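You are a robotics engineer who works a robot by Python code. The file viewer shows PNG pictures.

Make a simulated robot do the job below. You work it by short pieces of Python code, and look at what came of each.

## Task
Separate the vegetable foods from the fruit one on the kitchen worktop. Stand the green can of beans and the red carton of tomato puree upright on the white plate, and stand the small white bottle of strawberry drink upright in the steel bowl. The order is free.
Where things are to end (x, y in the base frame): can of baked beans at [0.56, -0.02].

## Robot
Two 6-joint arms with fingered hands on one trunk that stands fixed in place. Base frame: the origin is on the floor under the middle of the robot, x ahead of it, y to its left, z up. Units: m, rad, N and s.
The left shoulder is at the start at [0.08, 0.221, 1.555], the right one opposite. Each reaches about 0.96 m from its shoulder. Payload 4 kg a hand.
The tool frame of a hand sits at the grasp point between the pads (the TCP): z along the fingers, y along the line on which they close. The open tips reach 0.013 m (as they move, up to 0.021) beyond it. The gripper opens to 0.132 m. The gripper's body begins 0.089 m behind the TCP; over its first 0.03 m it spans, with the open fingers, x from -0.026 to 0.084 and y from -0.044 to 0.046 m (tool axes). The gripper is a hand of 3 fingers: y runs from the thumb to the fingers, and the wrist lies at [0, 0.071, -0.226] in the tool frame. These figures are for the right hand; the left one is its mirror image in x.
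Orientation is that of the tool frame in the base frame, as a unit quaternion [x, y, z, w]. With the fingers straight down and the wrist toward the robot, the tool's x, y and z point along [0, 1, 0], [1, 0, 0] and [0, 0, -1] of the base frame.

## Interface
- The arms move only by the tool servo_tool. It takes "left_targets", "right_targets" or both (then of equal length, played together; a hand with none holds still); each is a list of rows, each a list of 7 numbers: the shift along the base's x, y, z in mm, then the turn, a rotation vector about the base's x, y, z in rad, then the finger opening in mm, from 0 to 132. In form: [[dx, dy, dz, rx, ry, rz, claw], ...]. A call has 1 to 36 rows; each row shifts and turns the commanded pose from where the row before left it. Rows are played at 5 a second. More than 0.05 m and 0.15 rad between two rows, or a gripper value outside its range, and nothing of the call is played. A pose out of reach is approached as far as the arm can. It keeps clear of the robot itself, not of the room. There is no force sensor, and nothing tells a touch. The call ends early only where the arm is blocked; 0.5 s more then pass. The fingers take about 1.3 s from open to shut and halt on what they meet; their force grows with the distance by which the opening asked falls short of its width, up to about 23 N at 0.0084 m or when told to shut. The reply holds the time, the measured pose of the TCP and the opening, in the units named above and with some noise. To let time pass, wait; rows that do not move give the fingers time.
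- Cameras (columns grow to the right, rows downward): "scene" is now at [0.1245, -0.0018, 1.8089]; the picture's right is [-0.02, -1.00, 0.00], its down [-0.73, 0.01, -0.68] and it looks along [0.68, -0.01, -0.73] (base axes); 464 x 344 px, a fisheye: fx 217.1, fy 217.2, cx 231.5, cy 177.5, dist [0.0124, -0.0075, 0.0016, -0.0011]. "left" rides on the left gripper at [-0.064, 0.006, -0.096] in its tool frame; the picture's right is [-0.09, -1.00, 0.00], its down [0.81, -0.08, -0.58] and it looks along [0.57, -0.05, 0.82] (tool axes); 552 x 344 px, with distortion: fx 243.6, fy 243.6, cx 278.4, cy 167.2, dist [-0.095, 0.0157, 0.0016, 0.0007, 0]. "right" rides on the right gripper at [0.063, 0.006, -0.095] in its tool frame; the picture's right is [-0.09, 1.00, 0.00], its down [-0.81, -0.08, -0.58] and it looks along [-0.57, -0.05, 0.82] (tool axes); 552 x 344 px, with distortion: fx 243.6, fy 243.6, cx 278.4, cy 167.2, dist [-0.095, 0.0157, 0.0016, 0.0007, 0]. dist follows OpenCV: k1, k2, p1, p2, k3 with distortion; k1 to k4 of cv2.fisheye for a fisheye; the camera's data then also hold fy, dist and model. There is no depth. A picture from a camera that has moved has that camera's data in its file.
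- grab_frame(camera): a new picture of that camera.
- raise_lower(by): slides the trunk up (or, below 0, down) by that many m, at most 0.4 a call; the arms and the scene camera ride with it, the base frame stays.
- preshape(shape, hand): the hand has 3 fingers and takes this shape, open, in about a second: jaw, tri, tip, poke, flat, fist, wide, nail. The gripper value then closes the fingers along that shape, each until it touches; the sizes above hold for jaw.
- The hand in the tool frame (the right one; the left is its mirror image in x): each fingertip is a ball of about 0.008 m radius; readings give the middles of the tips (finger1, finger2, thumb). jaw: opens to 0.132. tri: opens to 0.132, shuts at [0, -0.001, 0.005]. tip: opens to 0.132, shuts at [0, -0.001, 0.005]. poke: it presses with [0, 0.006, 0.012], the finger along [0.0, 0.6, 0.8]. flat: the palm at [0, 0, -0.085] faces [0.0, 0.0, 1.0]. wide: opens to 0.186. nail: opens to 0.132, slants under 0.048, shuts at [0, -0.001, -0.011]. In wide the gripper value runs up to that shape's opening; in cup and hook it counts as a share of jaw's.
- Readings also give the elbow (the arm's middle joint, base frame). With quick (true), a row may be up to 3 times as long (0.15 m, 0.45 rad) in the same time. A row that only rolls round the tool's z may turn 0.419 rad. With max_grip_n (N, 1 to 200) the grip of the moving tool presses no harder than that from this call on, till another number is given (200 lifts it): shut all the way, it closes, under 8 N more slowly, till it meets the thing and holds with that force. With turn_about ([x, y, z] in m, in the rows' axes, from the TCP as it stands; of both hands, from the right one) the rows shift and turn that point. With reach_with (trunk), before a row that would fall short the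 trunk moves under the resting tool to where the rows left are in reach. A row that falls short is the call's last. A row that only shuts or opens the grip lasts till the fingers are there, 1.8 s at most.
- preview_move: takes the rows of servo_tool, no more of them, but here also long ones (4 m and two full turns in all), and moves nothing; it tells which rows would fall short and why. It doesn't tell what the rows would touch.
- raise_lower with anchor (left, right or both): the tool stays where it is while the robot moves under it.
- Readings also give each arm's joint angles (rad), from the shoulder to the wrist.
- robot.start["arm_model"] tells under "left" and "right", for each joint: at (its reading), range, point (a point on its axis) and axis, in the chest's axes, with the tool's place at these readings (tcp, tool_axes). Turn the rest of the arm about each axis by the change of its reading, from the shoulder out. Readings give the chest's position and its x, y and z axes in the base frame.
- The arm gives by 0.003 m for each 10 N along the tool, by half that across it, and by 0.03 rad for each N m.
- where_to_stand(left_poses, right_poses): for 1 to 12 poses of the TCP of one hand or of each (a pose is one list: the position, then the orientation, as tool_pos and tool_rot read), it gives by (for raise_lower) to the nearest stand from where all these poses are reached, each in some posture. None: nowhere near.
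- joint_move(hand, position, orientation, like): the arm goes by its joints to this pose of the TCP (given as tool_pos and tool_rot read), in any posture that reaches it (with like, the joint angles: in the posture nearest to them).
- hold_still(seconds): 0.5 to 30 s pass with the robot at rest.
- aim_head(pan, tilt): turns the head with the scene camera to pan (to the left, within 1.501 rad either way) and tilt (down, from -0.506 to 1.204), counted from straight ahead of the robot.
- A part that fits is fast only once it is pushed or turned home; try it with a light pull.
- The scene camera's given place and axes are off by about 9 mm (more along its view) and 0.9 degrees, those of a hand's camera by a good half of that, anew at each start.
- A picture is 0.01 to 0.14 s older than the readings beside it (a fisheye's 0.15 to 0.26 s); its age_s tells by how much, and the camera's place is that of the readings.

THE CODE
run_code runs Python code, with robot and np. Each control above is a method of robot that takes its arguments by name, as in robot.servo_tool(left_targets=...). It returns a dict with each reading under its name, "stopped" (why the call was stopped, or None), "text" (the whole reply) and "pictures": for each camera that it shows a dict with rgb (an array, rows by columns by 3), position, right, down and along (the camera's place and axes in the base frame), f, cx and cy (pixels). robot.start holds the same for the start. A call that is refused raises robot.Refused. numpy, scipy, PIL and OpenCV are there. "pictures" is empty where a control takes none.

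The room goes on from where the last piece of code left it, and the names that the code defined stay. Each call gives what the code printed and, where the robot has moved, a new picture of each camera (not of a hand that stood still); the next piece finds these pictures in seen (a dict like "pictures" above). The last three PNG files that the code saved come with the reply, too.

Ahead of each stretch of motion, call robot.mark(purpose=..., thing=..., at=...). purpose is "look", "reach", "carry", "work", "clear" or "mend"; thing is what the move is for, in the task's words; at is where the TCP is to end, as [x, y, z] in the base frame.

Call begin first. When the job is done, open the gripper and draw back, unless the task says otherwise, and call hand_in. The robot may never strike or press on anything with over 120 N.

Request:
begin()

```text
The code runs in /workdir/runs/start0.
time_s: 0.0
left_tool_pos: [0.5688, 0.3993, 0.9416]
left_tool_rot: [0.708, 0.707, -0.001, -0.001]
left_width: 0.1318
left_shape: jaw
left_fingertips: [[-0.0129, 0.0744, 0.0049], [0.012, 0.0741, 0.0047], [0.0001, -0.0753, 0.0036]]
left_joint angles: [0.311, 0.651, 0.0, 0.703, -0.218, -2.018, -0.337]
left_elbow: [0.3231, 0.2988, 1.2776]
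right_tool_pos: [0.5683, -0.3981, 0.9431]
right_tool_rot: [0.707, 0.707, 0.0, -0.001]
right_width: 0.1319
right_shape: jaw
right_fingertips: [[0.0115, 0.0737, 0.0047], [-0.012, 0.0736, 0.005], [-0.0001, -0.075, 0.0042]]
right_joint angles: [0.311, 0.649, 0.0, 0.709, -0.218, -2.021, -0.337]
right_elbow: [0.3226, -0.2989, 1.2799]
trunk travel left (down, up): [-0.808, 0.032]
chest position: [0.0056, -0.0004, 1.5557]
chest axes: [[1.0, 0.0, -0.0034], [0.0, 1.0, 0.0], [0.0034, 0.0, 1.0]]
head pan, tilt: [-0.021, 0.82]
at 0 s; pictures: scene, right, left
```

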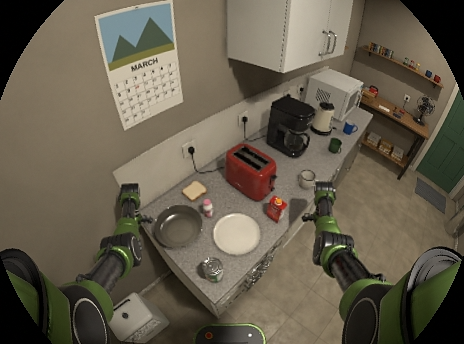

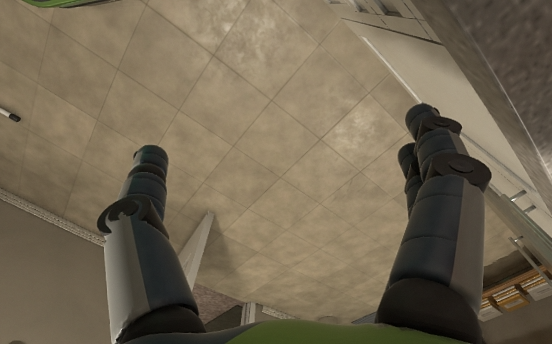

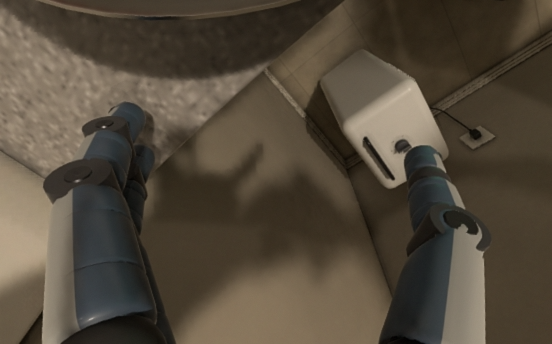

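```python
from PIL import Image
import cv2, json
s=robot.start
print({k:v for k,v in s.items() if k not in('pictures','text')})
P=s['pictures']
for k in P: print(k,{a:b for a,b in P[k].items() if a!='rgb'})
im=P['scene']['rgb']
Image.fromarray(im[130:320,130:340]).resize((1260,1140),Image.BICUBIC).save('crop.png')
```

```text
{'stopped': None, 'time_s': 0.0, 'left_tool_pos': [0.5688, 0.3993, 0.9416], 'left_tool_rot': [0.708, 0.707, -0.001, -0.001], 'left_width': 0.1318, 'left_shape': 'jaw', 'left_fingertips': [[-0.0129, 0.0744, 0.0049], [0.012, 0.0741, 0.0047], [0.0001, -0.0753, 0.0036]], 'left_joint angles': [0.311, 0.651, 0.0, 0.703, -0.218, -2.018, -0.337], 'left_elbow': [0.3231, 0.2988, 1.2776], 'right_tool_pos': [0.5683, -0.3981, 0.9431], 'right_tool_rot': [0.707, 0.707, 0.0, -0.001], 'right_width': 0.1319, 'right_shape': 'jaw', 'right_fingertips': [[0.0115, 0.0737, 0.0047], [-0.012, 0.0736, 0.005], [-0.0001, -0.075, 0.0042]], 'right_joint angles': [0.311, 0.649, 0.0, 0.709, -0.218, -2.021, -0.337], 'right_elbow': [0.3226, -0.2989, 1.2799], 'trunk travel left (down, up)': [-0.808, 0.032], 'chest position': [0.0056, -0.0004, 1.5557], 'chest axes': [[1.0, 0.0, -0.0034], [0.0, 1.0, 0.0], [0.0034, 0.0, 1.0]], 'head pan, tilt': [-0.021, 0.82], 'arm_model': {'left': {'at': [0.30997, 0.65153, 0.0, 0.70267, -0.21852, -2.01708, -0.33632], 'range': [[-1.8675, 1.8675], [-1.15192, 2.16421], [0.0, 0.0], [0.03491, 2.56563], [-2.86234, 2.86234], [-2.00713, 2.00713], [-3.00197, 3.00197]], 'point': [[0.0744, 0.2208, 0.104], [0.0747, 0.2208, 0.0004], [0.14, 0.2416, -0.0888], [0.321, 0.2994, -0.2739], [0.4152, 0.3295, -0.3342], [0.6317, 0.3988, -0.3834], [0.587, 0.3988, -0.4373]], 'axis': [[-0.0034, 0.0, 1.0], [0.305, -0.9523, 0.001], [0.0, 0.0, 0.0], [0.305, -0.9523, 0.001], [-0.9308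, -0.2979, 0.2117], [0.2542, -0.9439, -0.2108], [0.6386, 0.0001, 0.7695]], 'slides': [False, False, False, False, False, False, False], 'tcp': [0.5622, 0.3988, -0.6094], 'tool_axes': [[-0.0002, 1.0, 0.0001], [1.0, 0.0002, 0.0055], [0.0055, 0.0001, -1.0]]}, 'right': {'at': [0.3098, 0.64996, 0.0, 0.70825, -0.21886, -2.02074, -0.33737], 'range': [[-1.8675, 1.8675], [-1.15192, 2.16421], [0.0, 0.0], [0.03491, 2.56563], [-2.86234, 2.86234], [-2.00713, 2.00713], [-3.00197, 3.00197]], 'point': [[0.0744, -0.2208, 0.104], [0.0747, -0.2208, 0.0004], [0.1399, -0.2416, -0.089], [0.3205, -0.2992, -0.2744], [0.415, -0.3294, -0.3342], [0.6317, -0.3987, -0.3826], [0.587, -0.3987, -0.4364]], 'axis': [[0.0034, 0.0, -1.0], [-0.3049, -0.9524, -0.001], [0.0, 0.0, 0.0], [-0.3049, -0.9524, -0.001], [0.9316, -0.2981, -0.2079], [-0.2547, -0.9436, 0.2114], [-0.6386, -0.0001, -0.7696]], 'slides': [False, False, False, False, False, False, False], 'tcp': [0.5622, -0.3988, -0.6086], 'tool_axes': [[0.0, 1.0, -0.0001], [1.0, 0.0, 0.0055], [0.0055, -0.0001, -1.0]]}}}
scene {'position': array([ 1.2450e-01, -1.8000e-03,  1.8089e+00]), 'right': array([-2.040e-02, -9.998e-01,  1.000e-04]), 'down': array([-0.734 ,  0.0149, -0.679 ]), 'along': array([ 0.6788, -0.0139, -0.7342]), 'f': 217.1, 'cx': 231.5, 'cy': 177.5, 'fy': 217.2, 'dist': array([ 0.0124, -0.0075,  0.0016, -0.0011]), 'model': 'fisheye', 'age_s': 0.191}
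right {'position': array([ 0.5745, -0.337 ,  1.0376]), 'right': array([ 0.9955, -0.0945, -0.0015]), 'down': array([-0.0765, -0.8149,  0.5745]), 'along': array([-0.0555, -0.5718, -0.8184]), 'f': 243.6, 'cx': 278.4, 'cy': 167.2, 'fy': 243.6, 'dist': array([-0.095 ,  0.0157,  0.0016,  0.0007,  0.    ]), 'model': 'radial', 'age_s': 0.105}
left {'position': array([0.5751, 0.3344, 1.0366]), 'right': array([-9.958e-01, -9.170e-02, -4.000e-04]), 'down': array([-0.0754,  0.8147,  0.575 ]), 'along': array([-0.0524,  0.5726, -0.8182]), 'f': 243.6, 'cx': 278.4, 'cy': 167.2, 'fy': 243.6, 'dist': array([-0.095 ,  0.0157,  0.0016,  0.0007,  0.    ]), 'model': 'radial', 'age_s': 0.114}
at 0 s; pictures: crop.png
```

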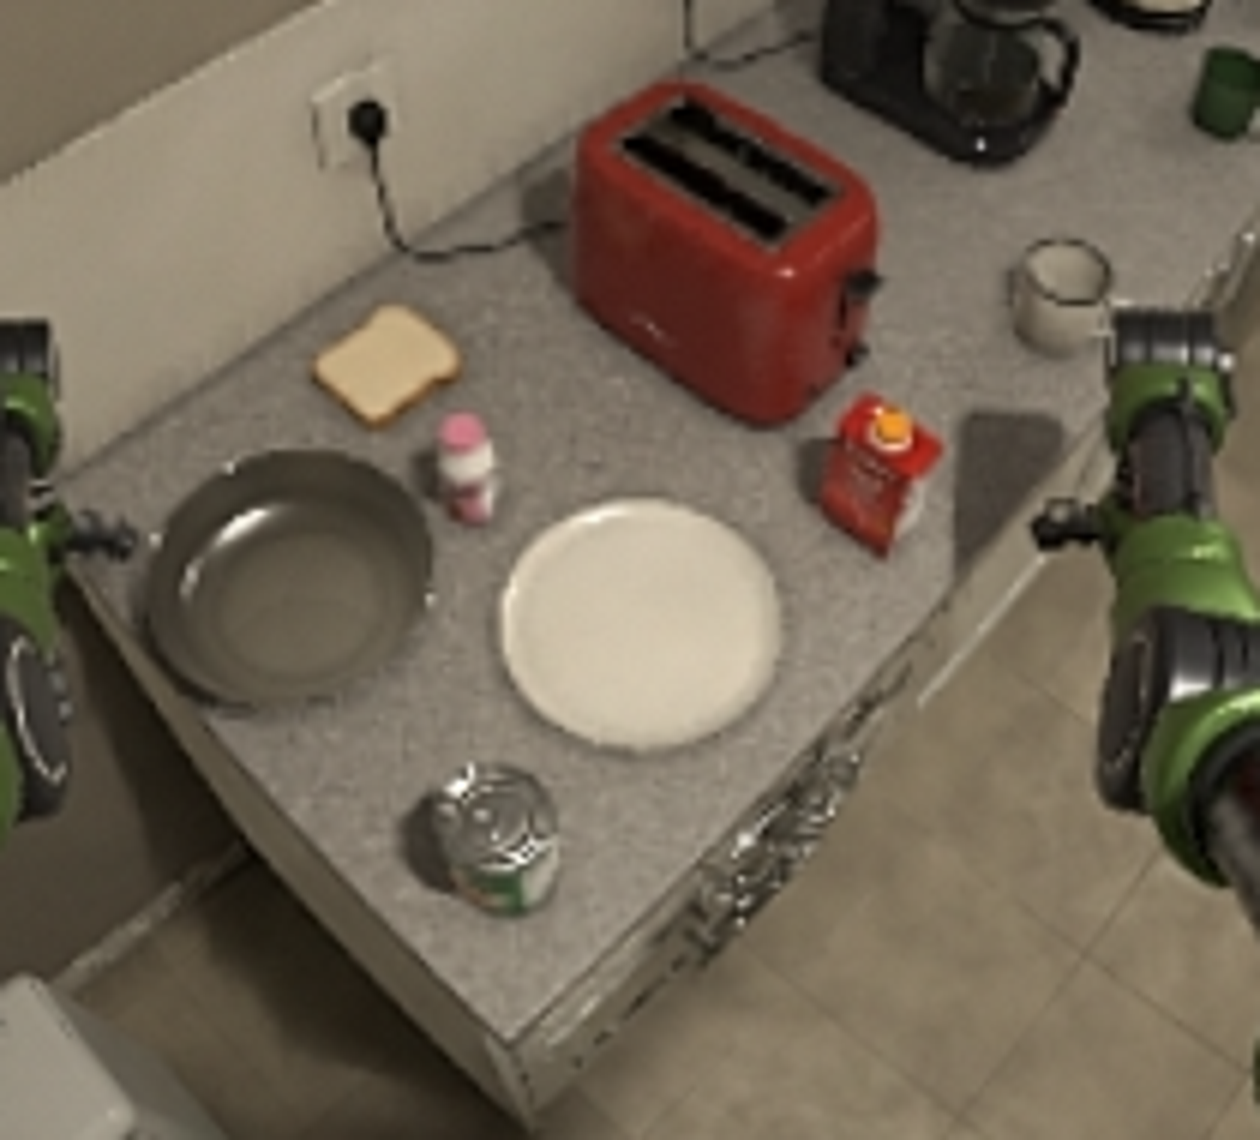

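```python
from scipy.spatial.transform import Rotation as R
def Kd(c):
    return np.array([[c['f'],0,c['cx']],[0,c.get('fy',c['f']),c['cy']],[0,0,1.]]), np.array(c['dist'],float)
def ray(c,uv):
    K,d=Kd(c); p=np.array(uv,float).reshape(-1,1,2)
    n=(cv2.fisheye.undistortPoints(p,K,d) if c['model']=='fisheye' else cv2.undistortPointsIter(p,K,d,None,None,(3,50,1e-9))).reshape(-1,2)
    v=n[:,:1]*c['right']+n[:,1:]*c['down']+c['along']
    return v/np.linalg.norm(v,axis=1,keepdims=True)
def hit(c,uv,z):
    v=ray(c,uv); return c['position']+v*((z-c['position'][2])/v[:,2:3])
def proj(c,X):
    X=np.array(X,float).reshape(-1,3)-c['position']; Y=np.c_[X@c['right'],X@c['down'],X@c['along']]
    K,d=Kd(c)
    if c['model']=='fisheye': return cv2.fisheye.projectPoints(Y.reshape(-1,1,3),np.zeros(3),np.zeros(3),K,d)[0].reshape(-1,2)
    return cv2.projectPoints(Y,np.zeros(3),np.zeros(3),K,d)[0].reshape(-1,2)
def avg(cam,n=8):
    fs=[robot.grab_frame(camera=cam)['pictures'][cam] for i in range(n)]
    c=dict(fs[-1]); c['rgb']=np.mean([f['rgb'].astype(float) for f in fs],0).round().astype(np.uint8)
    for k in('position','right','down','along'): c[k]=np.mean([f[k] for f in fs],0)
    return c
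def crop(c,x0,y0,x1,y1,s,name,pts=None,gain=1.0,grid=True):
    im=c['rgb'][y0:y1,x0:x1]
    im=np.clip(im.astype(float)*gain,0,255).astype(np.uint8)
    im=cv2.resize(im,None,fx=s,fy=s,interpolation=cv2.INTER_CUBIC).copy()
    if grid:
        st=10 if s>=5 else (20 if s>=3 else 50)
        for x in range((x0//st+1)*st,x1,st):
            X=int((x-x0+.5)*s); cv2.line(im,(X,0),(X,8),(255,255,0),1); cv2.putText(im,str(x),(X-12,20),0,.4,(255,255,0),1)
        for y in range((y0//st+1)*st,y1,st):
            Y=int((y-y0+.5)*s); cv2.line(im,(0,Y),(8,Y),(255,255,0),1); cv2.putText(im,str(y),(10,Y+4),0,.4,(255,255,0),1)
    if pts is not None:
        for u,v in pts: cv2.circle(im,(int((u-x0+.5)*s),int((v-y0+.5)*s)),1,(0,255,255),-1)
    Image.fromarray(im).save(name)
S0=avg('scene',12); L0=avg('left',6); R0=avg('right',6)
crop(S0,140,185,250,315,9,'a.png',gain=1.2)
crop(S0,205,170,315,280,10,'b.png',gain=1.2)
crop(L0,0,0,552,344,2,'c.png',gain=1.5)
for z in (0.7,0.75,0.8,0.85,0.9):
    print(z,hit(S0,[[236.3,233.7],[178,226],[215,303],[140,222]],z)[:,:2].round(3).tolist(), hit(L0,[[265,68],[160,166],[345,0]],z)[:,:2].round(3).tolist())
```

```text
0.7 [[0.712, -0.041], [0.764, 0.303], [0.316, 0.075], [0.784, 0.554]] [[0.586, 0.411], [0.757, 0.586], [0.497, 0.322]]
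0.75 [[0.686, -0.04], [0.735, 0.289], [0.307, 0.071], [0.755, 0.529]] [[0.585, 0.399], [0.73, 0.549], [0.509, 0.324]]
0.8 [[0.659, -0.038], [0.706, 0.276], [0.299, 0.068], [0.725, 0.504]] [[0.583, 0.388], [0.703, 0.511], [0.521, 0.326]]
0.85 [[0.633, -0.036], [0.677, 0.262], [0.29, 0.065], [0.695, 0.479]] [[0.581, 0.377], [0.676, 0.474], [0.532, 0.327]]
0.9 [[0.606, -0.034], [0.649, 0.248], [0.281, 0.061], [0.665, 0.454]] [[0.58, 0.365], [0.649, 0.437], [0.544, 0.329]]
at 0 s; pictures: a.png, b.png, c.png
```

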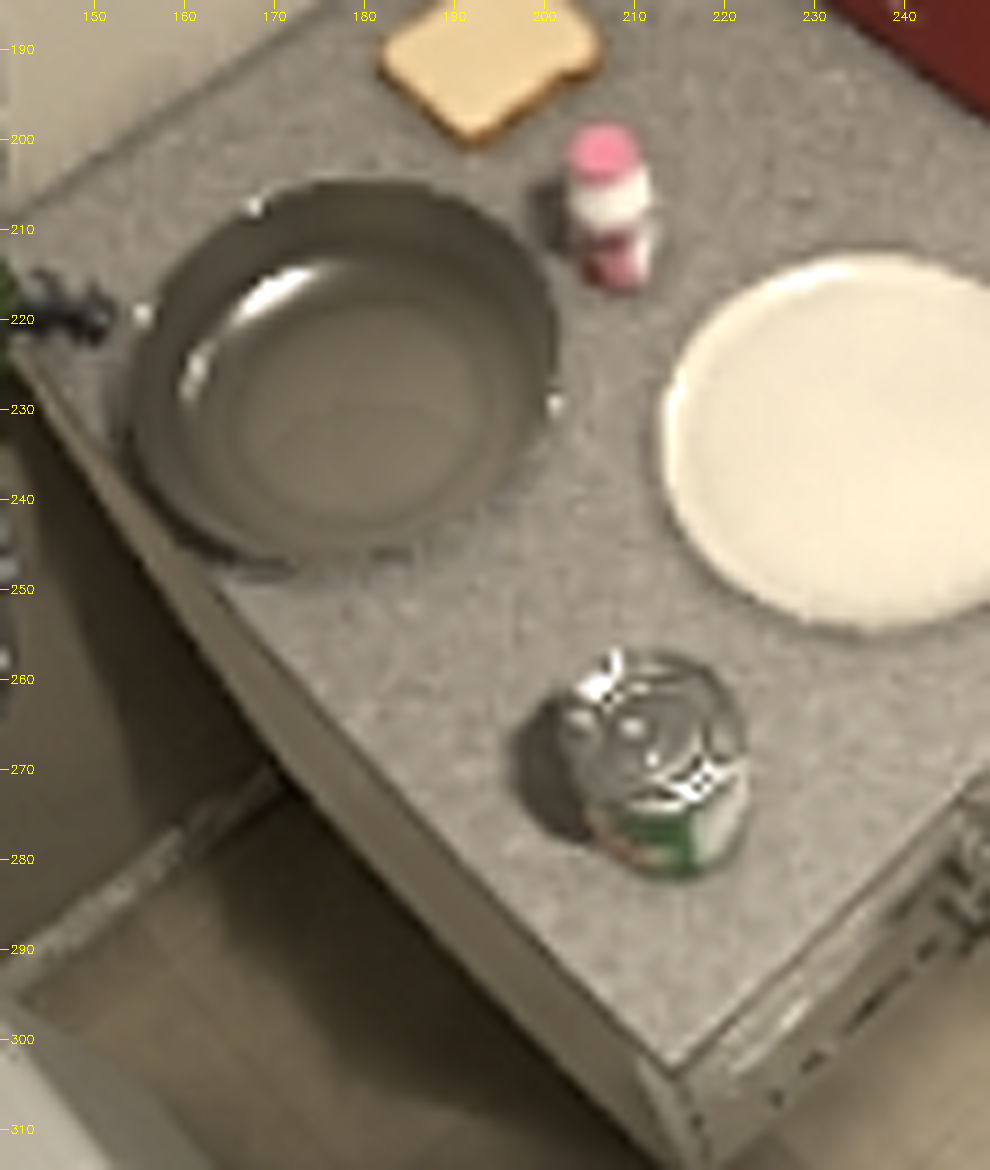

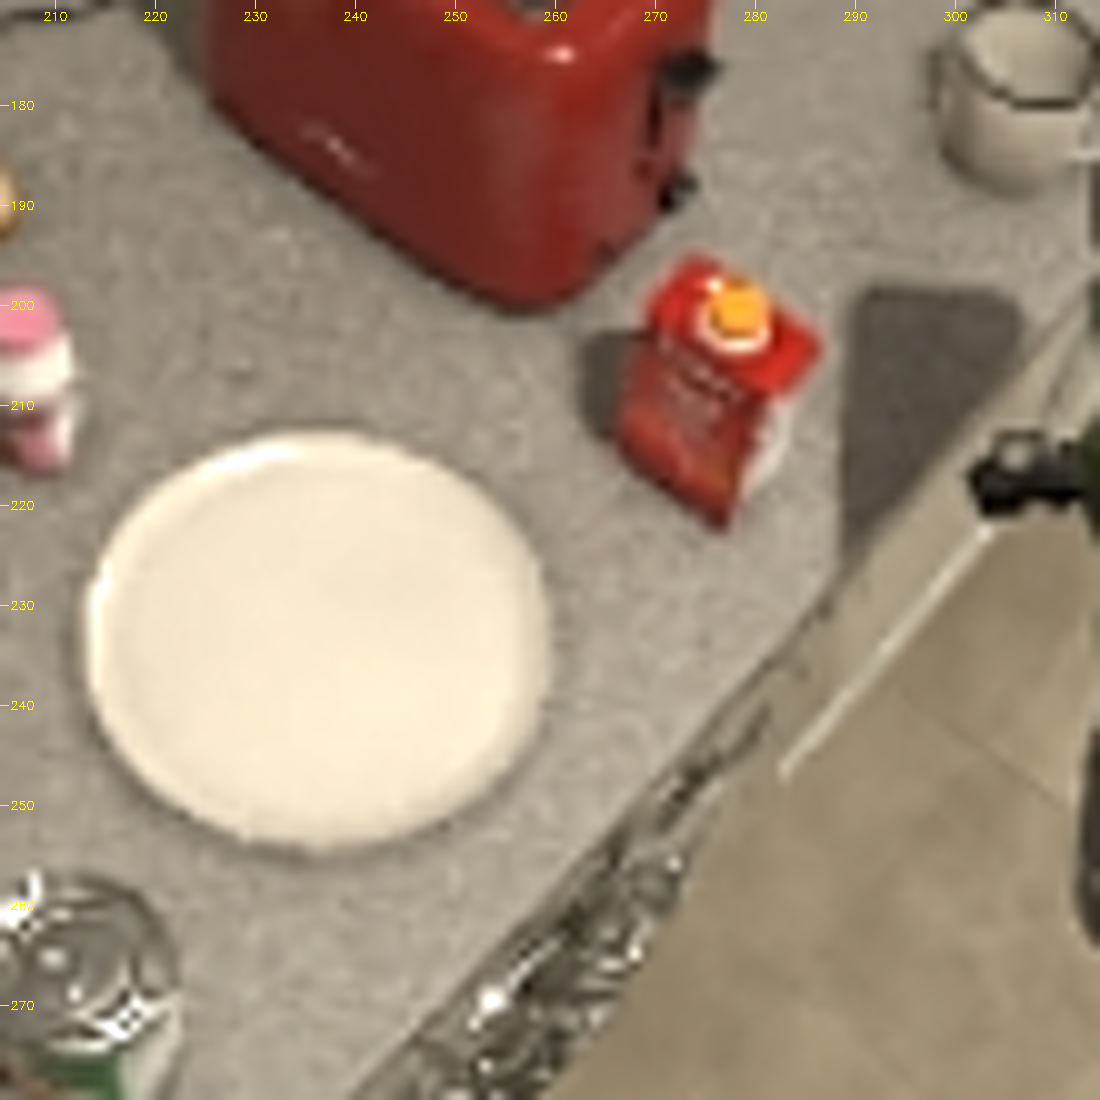

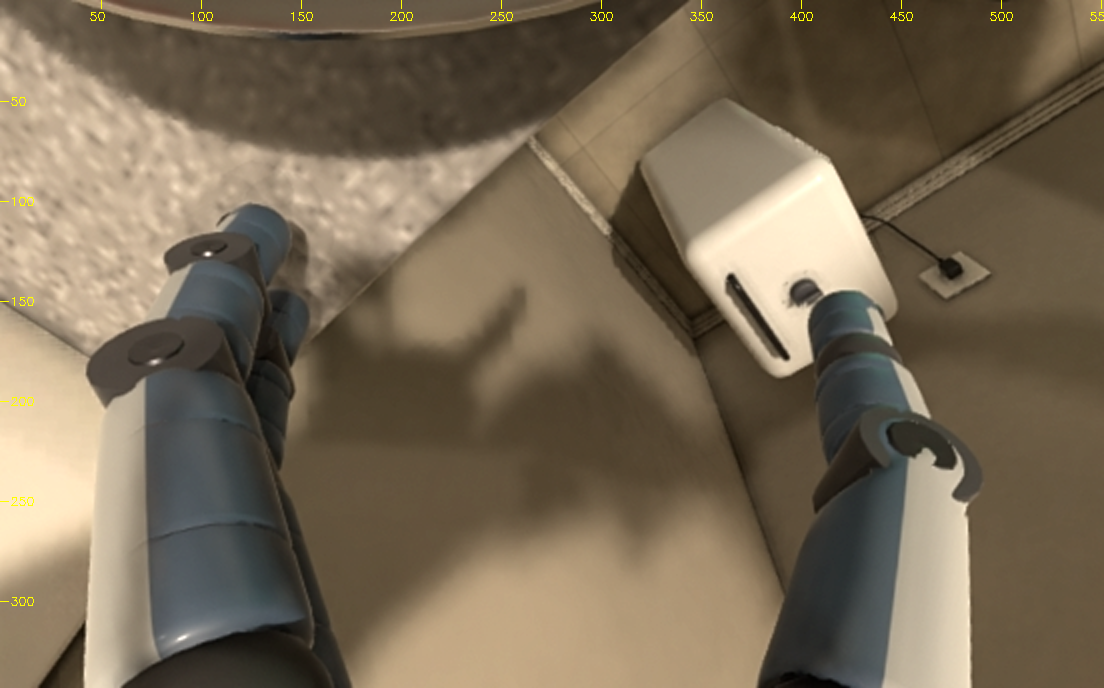

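```python
crop(R0,276,0,552,344,3,'c.png',gain=1.8)
def plane(c,uvs):
    v=ray(c,uvs); n=np.linalg.svd(v)[2][-1]; return n,n@c['position']
n1,d1=plane(S0,[[142,226],[163,250.5],[177,265.5],[214,303.3]])
n2,d2=plane(L0,[[265,67],[155,171],[345,0],[200,128]])
print(n1,n2,np.cross(n1,n2)/np.linalg.norm(np.cross(n1,n2)))
for x in (0.3,0.5,0.6,0.7):
    print(x,np.linalg.solve(np.array([n1,n2,[1,0,0]]),[d1,d2,x]))
for z in (0.84,0.86,0.88,0.9):
    print(z,hit(S0,[[142,226],[163,250.5],[177,265.5],[214,303.3],[240,279],[288,227],[312,198],[141,208],[175,185]],z)[:,:2].round(3).tolist())
    print('   ',hit(L0,[[265,67],[155,171],[345,0],[0,151],[40,176]],z)[:,:2].round(3).tolist())
```

```text
[-0.71454935  0.69588138 -0.07189115] [ 0.70775263 -0.69343138 -0.13505235] [-0.69836019 -0.71560033  0.01446453]
0.3 [0.3        0.08302402 0.88561594]
0.5 [0.5        0.28796134 0.88147352]
0.6 [0.6       0.39043   0.8794023]
0.7 [0.7        0.49289866 0.87733109]
0.84 [[0.676, 0.466], [0.541, 0.325], [0.466, 0.246], [0.29, 0.07], [0.402, -0.046], [0.665, -0.306], [0.848, -0.487], [0.794, 0.5], [0.966, 0.321]]
    [[0.582, 0.378], [0.688, 0.488], [0.53, 0.327], [0.859, 0.477], [0.826, 0.508]]
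0.86 [[0.665, 0.457], [0.532, 0.318], [0.459, 0.241], [0.287, 0.068], [0.396, -0.045], [0.654, -0.3], [0.833, -0.477], [0.78, 0.49], [0.948, 0.315]]
    [[0.581, 0.374], [0.676, 0.473], [0.534, 0.328], [0.83, 0.463], [0.801, 0.49]]
0.88 [[0.654, 0.447], [0.523, 0.312], [0.452, 0.236], [0.283, 0.067], [0.391, -0.044], [0.643, -0.293], [0.818, -0.467], [0.767, 0.479], [0.931, 0.308]]
    [[0.58, 0.369], [0.665, 0.457], [0.539, 0.329], [0.801, 0.448], [0.775, 0.472]]
0.9 [[0.642, 0.437], [0.515, 0.305], [0.444, 0.231], [0.28, 0.065], [0.385, -0.043], [0.631, -0.287], [0.803, -0.457], [0.753, 0.469], [0.914, 0.301]]
    [[0.58, 0.365], [0.653, 0.441], [0.544, 0.329], [0.772, 0.434], [0.75, 0.455]]
at 0 s; pictures: c.png
```

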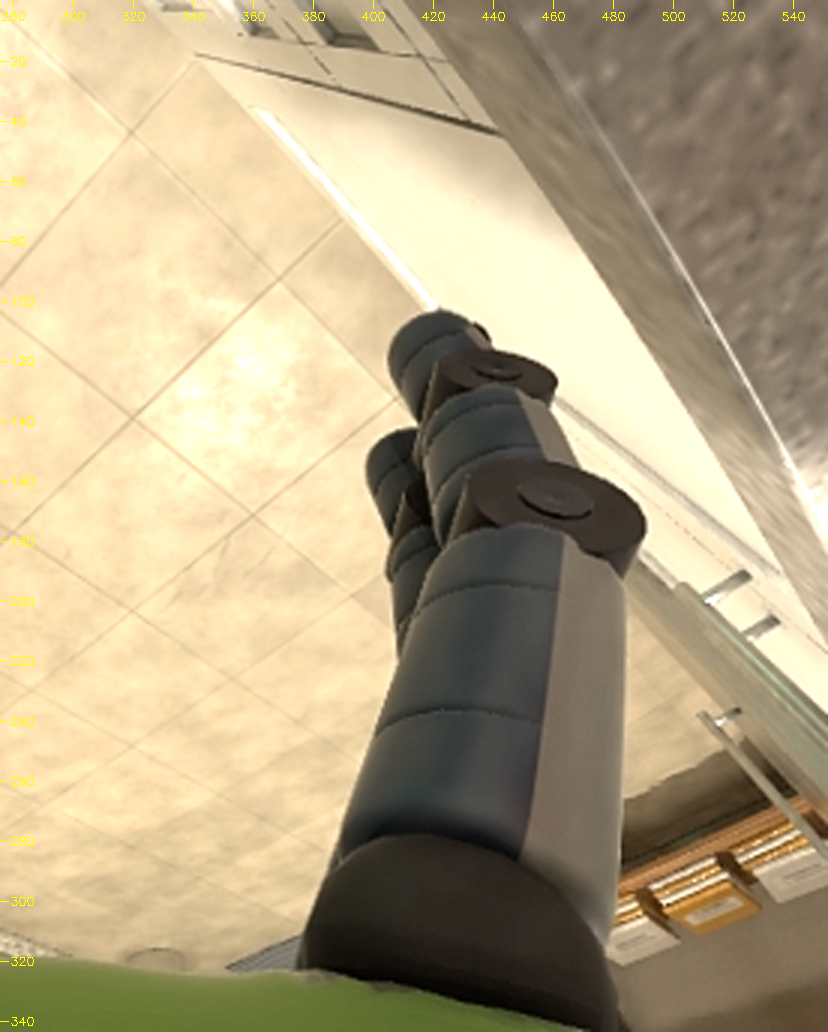

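```python
for z in (0.84,0.86,0.88,0.9,0.92):
    A=hit(R0,[[450,4],[475,43],[500,83],[548,166]],z)[:,:2]; B=hit(S0,[[214,303.3],[240,279],[288,227],[312,198]],z)[:,:2]
    C=hit(L0,[[265,67],[155,171],[345,0]],z)[:,:2]; D=hit(S0,[[142,226],[163,250.5],[177,265.5],[214,303.3]],z)[:,:2]
    print(z,'front R',(A.sum(1)/2**.5).round(3),'S',(B.sum(1)/2**.5).round(3),'| end L',(C@[1,-1]/2**.5).round(3),'S',(D@[1,-1]/2**.5).round(3), A.round(3).tolist())
crop(S0,95,170,175,260,10,'a.png',pts=proj(S0,[L0['position'],s['left_tool_pos']]),gain=1.5)
crop(S0,285,170,365,260,10,'b.png',pts=proj(S0,[R0['position'],s['right_tool_pos']]),gain=1.5)
```

```text
0.84 front R [0.25  0.249 0.25  0.252] S [0.254 0.252 0.254 0.255] | end L [0.144 0.141 0.143] S [0.148 0.152 0.155 0.156] [[0.697, -0.344], [0.724, -0.372], [0.758, -0.405], [0.857, -0.5]]
0.86 front R [0.241 0.241 0.242 0.243] S [0.251 0.249 0.25  0.251] | end L [0.146 0.144 0.146] S [0.147 0.151 0.154 0.155] [[0.684, -0.343], [0.709, -0.368], [0.74, -0.398], [0.828, -0.484]]
0.88 front R [0.233 0.233 0.233 0.235] S [0.247 0.245 0.247 0.248] | end L [0.149 0.147 0.149] S [0.146 0.15  0.153 0.153] [[0.672, -0.343], [0.694, -0.365], [0.721, -0.391], [0.799, -0.467]]
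0.9 front R [0.225 0.225 0.225 0.226] S [0.244 0.242 0.243 0.244] | end L [0.152 0.15  0.152] S [0.145 0.148 0.151 0.152] [[0.66, -0.342], [0.679, -0.361], [0.702, -0.384], [0.771, -0.451]]
0.92 front R [0.217 0.216 0.217 0.218] S [0.241 0.239 0.24  0.241] | end L [0.155 0.153 0.154] S [0.144 0.147 0.15  0.151] [[0.647, -0.341], [0.664, -0.358], [0.684, -0.377], [0.742, -0.434]]
at 0 s; pictures: a.png, b.png
```

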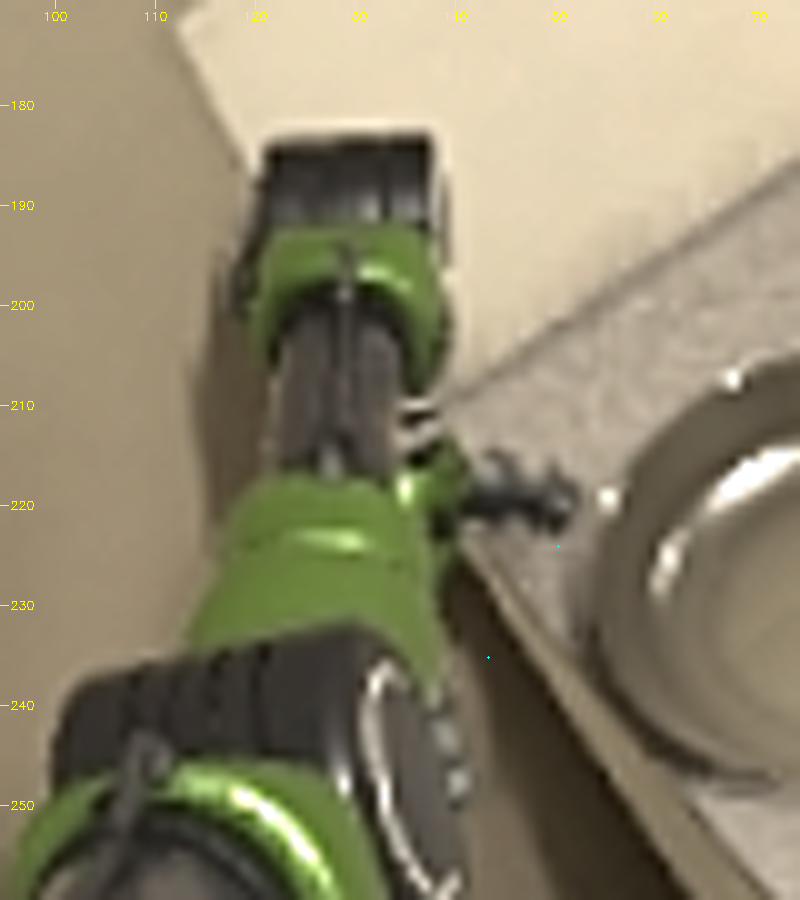

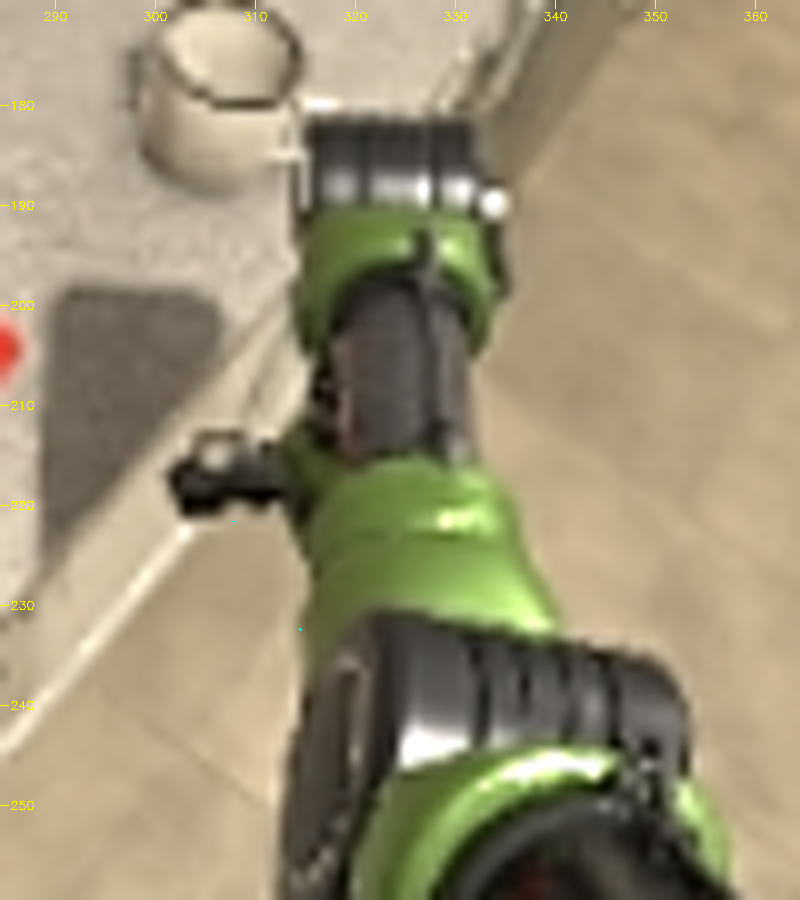

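```python
ZT=0.865
def circ(P):
    A=np.c_[2*P[:,:2],np.ones(len(P))]; x=np.linalg.lstsq(A,(P[:,:2]**2).sum(1),rcond=None)[0]
    return x[:2].round(4),round(float(np.sqrt(x[2]+x[:2]@x[:2])),4)
print('plate',circ(hit(S0,[[213,232],[259.7,233],[236,212.4],[236,254.3],[220,218.5],[253,218.5],[253,248],[220,248]],ZT+.02)))
for h in(.05,.07): print('bowl',h,circ(hit(S0,[[181,204.3],[201.6,223],[153.7,229],[175,247],[162,211],[195,209.5],[195,239.5],[160,242]],ZT+h)))
for h in(.09,.11): 
    print('can top',h,circ(hit(S0,[[211.5,257],[222,266],[212,274.8],[202,265.5]],ZT+h)),'bottom front',hit(S0,[[214,282.3]],ZT).round(3))
    print('bottle top',h,hit(S0,[[206.4,201]],ZT+h).round(3),'bottom front',hit(S0,[[208.3,217]],ZT).round(3))
    print('carton top',h,hit(S0,[[274,195],[287,204],[281,210],[268.5,201]],ZT+h).round(3).tolist(),'bottom',hit(S0,[[266,214.5],[277,223]],ZT).round(3).tolist())
print('toaster',hit(S0,[[225,179],[252,200],[262,199.5],[271,191]],ZT).round(3).tolist(), 'mug',hit(S0,[[305,184]],ZT).round(3))
print('room corner',hit(L0,[[347,170]],0))
def ori(hand,head,tilt):
    # head: heading of the horizontal approach (deg), tilt: lean of the fingers from straight down (deg); closing line stays level
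    a,t=np.radians([head,tilt]); d=np.array([np.cos(a),np.sin(a),0]); z=d*np.sin(t)+np.array([0,0,-np.cos(t)])
    y=np.array([-d[1],d[0],0])*(1 if hand=='left' else -1)
    return R.from_matrix(np.c_[np.cross(y,z),y,z])
def pose(p,r): return list(map(float,p))+r.as_quat().tolist()
for t in (25,35,45):
    oL=ori('left',-45,t); oR=ori('right',45,t)
    r=robot.where_to_stand(left_poses=[pose([.74,.13,.93],oL),pose([.74,.13,1.08],oL),pose([.66,.25,.93],oL),pose([.41,.085,.93],oL),pose([.41,.085,1.08],oL),pose([.56,-.02,.94],oL)],right_poses=[pose([.71,-.24,.93],oR),pose([.67,-.05,.94],oR),pose([.67,-.05,1.05],oR)])
    print(t,r['text'])
```

```text
plate (array([ 0.6221, -0.0357]), 0.1132)
bowl 0.05 (array([0.6478, 0.2486]), 0.1201)
bowl 0.07 (array([0.6361, 0.243 ]), 0.1174)
can top 0.09 (array([0.4278, 0.0713]), 0.0401) bottom front [[0.381 0.069 0.865]]
bottle top 0.09 [[0.76  0.108 0.955]] bottom front [[0.724 0.105 0.865]]
carton top 0.09 [[0.789, -0.23, 0.955], [0.731, -0.288, 0.955], [0.696, -0.252, 0.955], [0.753, -0.197, 0.955]] bottom [[0.732, -0.194, 0.865], [0.678, -0.244, 0.865]]
can top 0.11 (array([0.4207, 0.0696]), 0.0392) bottom front [[0.381 0.069 0.865]]
bottle top 0.11 [[0.745 0.106 0.975]] bottom front [[0.724 0.105 0.865]]
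carton top 0.11 [[0.774, -0.225, 0.975], [0.716, -0.281, 0.975], [0.683, -0.246, 0.975], [0.738, -0.193, 0.975]] bottom [[0.732, -0.194, 0.865], [0.678, -0.244, 0.865]]
toaster [[0.986, 0.019, 0.865], [0.828, -0.128, 0.865], [0.83, -0.183, 0.865], [0.889, -0.241, 0.865]] mug [[ 0.935 -0.458  0.865]]
room corner [[0.14647629 1.04432571 0.        ]]
25 by: None
35 by: None
45 by: None
at 0 s; pictures: scene
```

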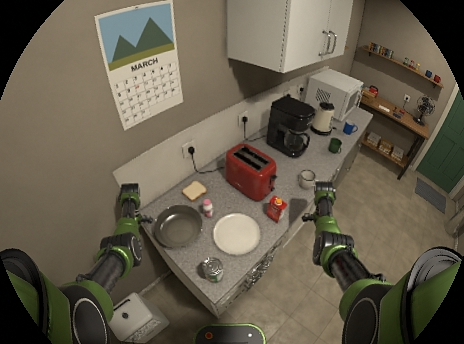

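```python
from scipy.optimize import least_squares
AM=s['arm_model']; CH0=np.array(s['chest position']); CA=np.array(s['chest axes']).T
def fk(hand,q):
    m=AM[hand]; p=np.array(m['tcp']); Rm=np.array(m['tool_axes']).T; el=np.array(m['point'][3]); wr=np.array(m['point'][5])
    for j in range(6,-1,-1):
        a=np.array(m['axis'][j]); 
        if not a.any(): continue
        Rj=R.from_rotvec(a/np.linalg.norm(a)*(q[j]-m['at'][j])).as_matrix(); c=np.array(m['point'][j])
        p=c+Rj@(p-c); Rm=Rj@Rm
        if j<3: el=c+Rj@(el-c)
        if j<5: wr=c+Rj@(wr-c)
    return p,Rm,el,wr
def ik(hand,p,r,dz=0,q0=None):
    m=AM[hand]; idx=[0,1,3,4,5,6]; lo=np.array(m['range'])[idx,0]-.015; hi=np.array(m['range'])[idx,1]+.015
    ch=CH0+[0,0,dz]; pt=CA.T@(np.array(p)-ch); Rt=CA.T@r.as_matrix()
    def f(x):
        q=np.zeros(7); q[idx]=x; a,b,_,_=fk(hand,q); return np.r_[a-pt,.3*R.from_matrix(b@Rt.T).as_rotvec()]
    x0=np.clip(np.array(m['at'] if q0 is None else q0)[idx],lo+1e-3,hi-1e-3)
    o=least_squares(f,x0,bounds=(lo,hi)); q=np.zeros(7); q[idx]=o.x
    return q,np.linalg.norm(o.fun),ch+CA@fk(hand,q)[2]
T={'bottle':('left',[.745,.106,.935]),'bowl':('left',[.655,.25,.94]),'can':('left',[.42,.07,.935]),'canT':('left',[.56,-.02,.945]),'canR':('right',[.42,.07,.935]),'canTR':('right',[.56,-.02,.945]),'carton':('right',[.728,-.236,.94]),'cartonT':('right',[.67,-.05,.95])}
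for n,(h,p) in T.items():
    for head in (0,25,45):
        for t in (35,50):
            o=ori(h,head*(-1 if h=='left' else 1),t)
            print(n,head,t,[ (dz,round(ik(h,p,o,dz)[1],3)) for dz in (0,-.1,-.2,-.3)], ik(h,p,o,-.2)[0].round(2))
```

```text
bottle 0 35 [(0, np.float64(0.0)), (-0.1, np.float64(0.0)), (-0.2, np.float64(0.0)), (-0.3, np.float64(0.0))] [-0.08  0.47  0.    1.45  0.67 -1.32  1.46]
bottle 0 50 [(0, np.float64(0.0)), (-0.1, np.float64(0.0)), (-0.2, np.float64(0.0)), (-0.3, np.float64(0.0))] [-0.09  0.33  0.    1.55  0.73 -1.09  1.25]
bottle 25 35 [(0, np.float64(0.002)), (-0.1, np.float64(0.0)), (-0.2, np.float64(0.0)), (-0.3, np.float64(0.0))] [ 0.01  0.58  0.    1.26  0.88 -1.63  1.05]
bottle 25 50 [(0, np.float64(0.0)), (-0.1, np.float64(0.0)), (-0.2, np.float64(0.0)), (-0.3, np.float64(0.0))] [ 0.04  0.45  0.    1.36  1.01 -1.47  0.84]
bottle 45 35 [(0, np.float64(0.034)), (-0.1, np.float64(0.0)), (-0.2, np.float64(0.0)), (-0.3, np.float64(0.0))] [ 0.04  0.74  0.    0.99  0.91 -1.85  0.72]
bottle 45 50 [(0, np.float64(0.035)), (-0.1, np.float64(0.0)), (-0.2, np.float64(0.0)), (-0.3, np.float64(0.0))] [ 0.1   0.63  0.    1.07  1.07 -1.76  0.53]
bowl 0 35 [(0, np.float64(0.0)), (-0.1, np.float64(0.0)), (-0.2, np.float64(0.0)), (-0.3, np.float64(0.0))] [ 0.22  0.26  0.    1.78  0.81 -1.6   1.34]
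bowl 0 50 [(0, np.float64(0.0)), (-0.1, np.float64(0.0)), (-0.2, np.float64(0.0)), (-0.3, np.float64(0.0))] [ 0.24  0.12  0.    1.84  0.9  -1.38  1.09]
bowl 25 35 [(0, np.float64(0.0)), (-0.1, np.float64(0.0)), (-0.2, np.float64(0.0)), (-0.3, np.float64(0.009))] [ 0.3   0.4   0.    1.58  0.96 -1.92  0.99]
bowl 25 50 [(0, np.float64(0.0)), (-0.1, np.float64(0.0)), (-0.2, np.float64(0.0)), (-0.3, np.float64(0.0))] [ 0.36  0.29  0.    1.62  1.09 -1.78  0.77]
bowl 45 35 [(0, np.float64(0.0)), (-0.1, np.float64(0.0)), (-0.2, np.float64(0.038)), (-0.3, np.float64(0.076))] [ 0.29  0.49  0.    1.36  0.95 -2.02  0.69]
bowl 45 50 [(0, np.float64(0.0)), (-0.1, np.float64(0.0)), (-0.2, np.float64(0.011)), (-0.3, np.float64(0.039))] [ 0.37  0.45  0.    1.37  1.11 -2.02  0.51]
can 0 35 [(0, np.float64(0.0)), (-0.1, np.float64(0.0)), (-0.2, np.float64(0.0)), (-0.3, np.float64(0.01))] [-0.36 -0.35  0.    2.42  0.48 -1.3   1.76]
can 0 50 [(0, np.float64(0.0)), (-0.1, np.float64(0.0)), (-0.2, np.float64(0.0)), (-0.3, np.float64(0.018))] [-0.45 -0.52  0.    2.4   0.43 -0.91  1.59]
can 25 35 [(0, np.float64(0.0)), (-0.1, np.float64(0.0)), (-0.2, np.float64(0.0)), (-0.3, np.float64(0.0))] [-0.12 -0.27  0.    2.35  0.85 -1.69  1.32]
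can 25 50 [(0, np.float64(0.0)), (-0.1, np.float64(0.0)), (-0.2, np.float64(0.0)), (-0.3, np.float64(0.0))] [-0.06 -0.43  0.    2.35  0.96 -1.45  0.98]
can 45 35 [(0, np.float64(0.0)), (-0.1, np.float64(0.0)), (-0.2, np.float64(0.0)), (-0.3, np.float64(0.311))] [-0.03 -0.14  0.    2.25  1.01 -2.01  1.09]
can 45 50 [(0, np.float64(0.0)), (-0.1, np.float64(0.0)), (-0.2, np.float64(0.0)), (-0.3, np.float64(0.318))] [ 0.08 -0.27  0.    2.23  1.12 -1.87  0.79]
canT 0 35 [(0, np.float64(0.0)), (-0.1, np.float64(0.0)), (-0.2, np.float64(0.0)), (-0.3, np.float64(0.0))] [-0.45  0.1   0.    2.01  0.41 -1.31  1.86]
canT 0 50 [(0, np.float64(0.0)), (-0.1, np.float64(0.0)), (-0.2, np.float64(0.0)), (-0.3, np.float64(0.0))] [-0.51 -0.04  0.    2.04  0.34 -1.    1.71]
canT 25 35 [(0, np.float64(0.0)), (-0.1, np.float64(0.0)), (-0.2, np.float64(0.0)), (-0.3, np.float64(0.0))] [-0.3   0.16  0.    1.94  0.77 -1.58  1.43]
canT 25 50 [(0, np.float64(0.0)), (-0.1, np.float64(0.0)), (-0.2, np.float64(0.0)), (-0.3, np.float64(0.0))] [-0.28  0.01  0.    1.99  0.84 -1.34  1.18]
canT 45 35 [(0, np.float64(0.0)), (-0.1, np.float64(0.0)), (-0.2, np.float64(0.0)), (-0.3, np.float64(0.0))] [-0.22  0.25  0.    1.81  0.94 -1.85  1.16]
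canT 45 50 [(0, np.float64(0.0)), (-0.1, np.float64(0.0)), (-0.2, np.float64(0.0)), (-0.3, np.float64(0.0))] [-0.17  0.12  0.    1.86  1.05 -1.67  0.91]
canR 0 35 [(0, np.float64(0.0)), (-0.1, np.float64(0.0)), (-0.2, np.float64(0.0)), (-0.3, np.float64(0.0))] [-0.81 -0.13  0.    2.23  0.13 -1.22  2.16]
canR 0 50 [(0, np.float64(0.0)), (-0.1, np.float64(0.0)), (-0.2, np.float64(0.0)), (-0.3, np.float64(0.0))] [-0.92 -0.24  0.    2.21 -0.1  -0.92  2.17]
canR 25 35 [(0, np.float64(0.0)), (-0.1, np.float64(0.0)), (-0.2, np.float64(0.0)), (-0.3, np.float64(0.0))] [-0.6  -0.12  0.    2.23  0.61 -1.43  1.63]
canR 25 50 [(0, np.float64(0.0)), (-0.1, np.float64(0.0)), (-0.2, np.float64(0.0)), (-0.3, np.float64(0.0))] [-0.63 -0.28  0.    2.24  0.63 -1.1   1.39]
canR 45 35 [(0, np.float64(0.0)), (-0.1, np.float64(0.0)), (-0.2, np.float64(0.0)), (-0.3, np.float64(0.0))] [-0.47 -0.05  0.    2.15  0.86 -1.7   1.32]
canR 45 50 [(0, np.float64(0.0)), (-0.1, np.float64(0.0)), (-0.2, np.float64(0.0)), (-0.3, np.float64(0.0))] [-0.42 -0.2   0.    2.17  0.95 -1.47  1.03]
canTR 0 35 [(0, np.float64(0.0)), (-0.1, np.float64(0.0)), (-0.2, np.float64(0.0)), (-0.3, np.float64(0.0))] [-0.36  0.06  0.    2.05  0.48 -1.35  1.78]
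canTR 0 50 [(0, np.float64(0.0)), (-0.1, np.float64(0.0)), (-0.2, np.float64(0.0)), (-0.3, np.float64(0.0))] [-0.4  -0.08  0.    2.09  0.43 -1.04  1.61]
canTR 25 35 [(0, np.float64(0.0)), (-0.1, np.float64(0.0)), (-0.2, np.float64(0.0)), (-0.3, np.float64(0.0))] [-0.21  0.13  0.    1.97  0.82 -1.65  1.38]
canTR 25 50 [(0, np.float64(0.0)), (-0.1, np.float64(0.0)), (-0.2, np.float64(0.0)), (-0.3, np.float64(0.0))] [-0.18 -0.01  0.    2.02  0.9  -1.41  1.12]
canTR 45 35 [(0, np.float64(0.0)), (-0.1, np.float64(0.0)), (-0.2, np.float64(0.0)), (-0.3, np.float64(0.008))] [-0.14  0.23  0.    1.84  0.97 -1.91  1.12]
canTR 45 50 [(0, np.float64(0.0)), (-0.1, np.float64(0.0)), (-0.2, np.float64(0.0)), (-0.3, np.float64(0.0))] [-0.07  0.11  0.    1.87  1.08 -1.75  0.87]
carton 0 35 [(0, np.float64(0.0)), (-0.1, np.float64(0.0)), (-0.2, np.float64(0.0)), (-0.3, np.float64(0.0))] [ 0.16  0.44  0.    1.51  0.79 -1.5   1.31]
carton 0 50 [(0, np.float64(0.0)), (-0.1, np.float64(0.0)), (-0.2, np.float64(0.0)), (-0.3, np.float64(0.0))] [ 0.18  0.3   0.    1.6   0.87 -1.29  1.08]
carton 25 35 [(0, np.float64(0.0)), (-0.1, np.float64(0.0)), (-0.2, np.float64(0.0)), (-0.3, np.float64(0.0))] [ 0.23  0.58  0.    1.28  0.92 -1.81  0.93]
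carton 25 50 [(0, np.float64(0.0)), (-0.1, np.float64(0.0)), (-0.2, np.float64(0.0)), (-0.3, np.float64(0.0))] [ 0.28  0.46  0.    1.36  1.07 -1.68  0.72]
carton 45 35 [(0, np.float64(0.032)), (-0.1, np.float64(0.0)), (-0.2, np.float64(0.0)), (-0.3, np.float64(0.041))] [ 0.25  0.75  0.    0.99  0.9  -2.01  0.59]
carton 45 50 [(0, np.float64(0.037)), (-0.1, np.float64(0.0)), (-0.2, np.float64(0.0)), (-0.3, np.float64(0.01))] [ 0.31  0.66  0.    1.02  1.06 -1.94  0.42]
cartonT 0 35 [(0, np.float64(0.0)), (-0.1, np.float64(0.0)), (-0.2, np.float64(0.0)), (-0.3, np.float64(0.0))] [-0.21  0.31  0.    1.74  0.58 -1.36  1.64]
cartonT 0 50 [(0, np.float64(0.0)), (-0.1, np.float64(0.0)), (-0.2, np.float64(0.0)), (-0.3, np.float64(0.0))] [-0.24  0.17  0.    1.82  0.58 -1.09  1.45]
cartonT 25 35 [(0, np.float64(0.0)), (-0.1, np.float64(0.0)), (-0.2, np.float64(0.0)), (-0.3, np.float64(0.0))] [-0.1   0.39  0.    1.61  0.85 -1.65  1.25]
cartonT 25 50 [(0, np.float64(0.0)), (-0.1, np.float64(0.0)), (-0.2, np.float64(0.0)), (-0.3, np.float64(0.0))] [-0.07  0.26  0.    1.69  0.95 -1.46  1.01]
cartonT 45 35 [(0, np.float64(0.0)), (-0.1, np.float64(0.0)), (-0.2, np.float64(0.0)), (-0.3, np.float64(0.002))] [-0.05  0.51  0.    1.43  0.95 -1.9   0.96]
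cartonT 45 50 [(0, np.float64(0.0)), (-0.1, np.float64(0.0)), (-0.2, np.float64(0.0)), (-0.3, np.float64(0.0))] [ 0.    0.4   0.    1.49  1.09 -1.76  0.75]
at 0 s; pictures: none, as the robot has not moved
```

```python
from scipy.interpolate import BSpline
st=dict(s); CMD={h:(np.array(s[h+'_tool_pos']),R.from_quat(s[h+'_tool_rot']),132.) for h in('left','right')}
def plan(hand,ctrl,r1=None,w1=None,v=.04,w=.125,rot_span=(0,1),w_span=(0,1),ramp=(.25,.3),n=None,start=None):
    p0,r0,w0=start or CMD[hand]; r1=r0 if r1 is None else r1; w1=w0 if w1 is None else w1
    C=np.array([p0]+[np.array(c,float) for c in ctrl]); k=min(2,len(C)-1)
    kn=np.r_[[0]*k,np.linspace(0,1,len(C)-k+1),[1]*k]; D=BSpline(kn,C,k)(np.linspace(0,1,400))
    L=np.r_[0,np.cumsum(np.linalg.norm(np.diff(D,axis=0),axis=1))]; rv=(r1*r0.inv()).as_rotvec()
    tt=np.linspace(0,1,400); sp=np.minimum(1,np.minimum(tt/ramp[0],(1-tt)/ramp[1])); S=np.cumsum(sp); S/=S[-1]
    fr=lambda u,sp_: np.clip((u-sp_[0])/(sp_[1]-sp_[0]),0,1)
    for N in ([n] if n else range(2,37)):
        u=np.interp(np.arange(N+1)/N,tt,S); u[0]=0
        Pp=np.c_[[np.interp(u*L[-1],L,D[:,i]) for i in range(3)]].T; a=fr(u,rot_span)
        if np.linalg.norm(np.diff(Pp,axis=0),axis=1).max()<=v and np.diff(a).max()*np.linalg.norm(rv)<=w: break
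    W=w0+(w1-w0)*fr(u,w_span)
    rows=[[*((Pp[i+1]-Pp[i])*1000),*(rv*(a[i+1]-a[i])),W[i+1]] for i in range(N)]
    return dict(hand=hand,rows=[[float(x) for x in r] for r in rows],end=(Pp[-1],r1,w1),P=Pp,R=[R.from_rotvec(rv*x)*r0 for x in a])
def prev(pl): print(len(pl['rows']),'rows;',robot.preview_move(**{pl['hand']+'_targets':pl['rows']})['text'])
def run(pl,**kw):
    global st
    h=pl['hand']; st=robot.servo_tool(**{h+'_targets':pl['rows']},**kw); CMD[h]=pl['end']
    print('t',st['time_s'],'stopped',st['stopped'],'pos',st[h+'_tool_pos'],'err mm',((np.array(st[h+'_tool_pos'])-pl['end'][0])*1000).round(1),'rot err',(R.from_quat(st[h+'_tool_rot'])*pl['end'][1].inv()).as_rotvec().round(3),'w',st[h+'_width'],'chest',st.get('chest position'))
    return st
oB=ori('left',-25,40)
H1=np.array([.645,.15,1.075])
pl=plan('left',[[.569,.399,1.07],H1],oB,80,rot_span=(.05,1))
print(pl['P'].round(3)); prev(pl)
```

```text
[[0.569 0.399 0.942]
 [0.569 0.399 0.945]
 [0.569 0.398 0.956]
 [0.57  0.395 0.973]
 [0.573 0.385 0.995]
 [0.578 0.368 1.017]
 [0.585 0.347 1.033]
 [0.592 0.323 1.046]
 [0.6   0.298 1.055]
 [0.608 0.272 1.062]
 [0.616 0.245 1.067]
 [0.624 0.219 1.071]
 [0.632 0.194 1.073]
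 [0.637 0.175 1.074]
 [0.642 0.161 1.075]
 [0.644 0.153 1.075]
 [0.645 0.15  1.075]]
16 rows; left hand would fall short: row 2, 3, 4, 5, 6, 7, 8, 9, 10, 11, 12 (row 2: joint 5 at its end (1 is at the shoulder); short by 0.013 m and 0.0 rad; another posture of the arm reaches the last pose; with reach_with the robot looks for a place from which the rows are in reach)
left fingertips at the last pose, as now bent (base frame): [[0.685, 0.211, 1.08], [0.669, 0.219, 1.065], [0.614, 0.08, 1.073]]
at 0 s; pictures: scene
```

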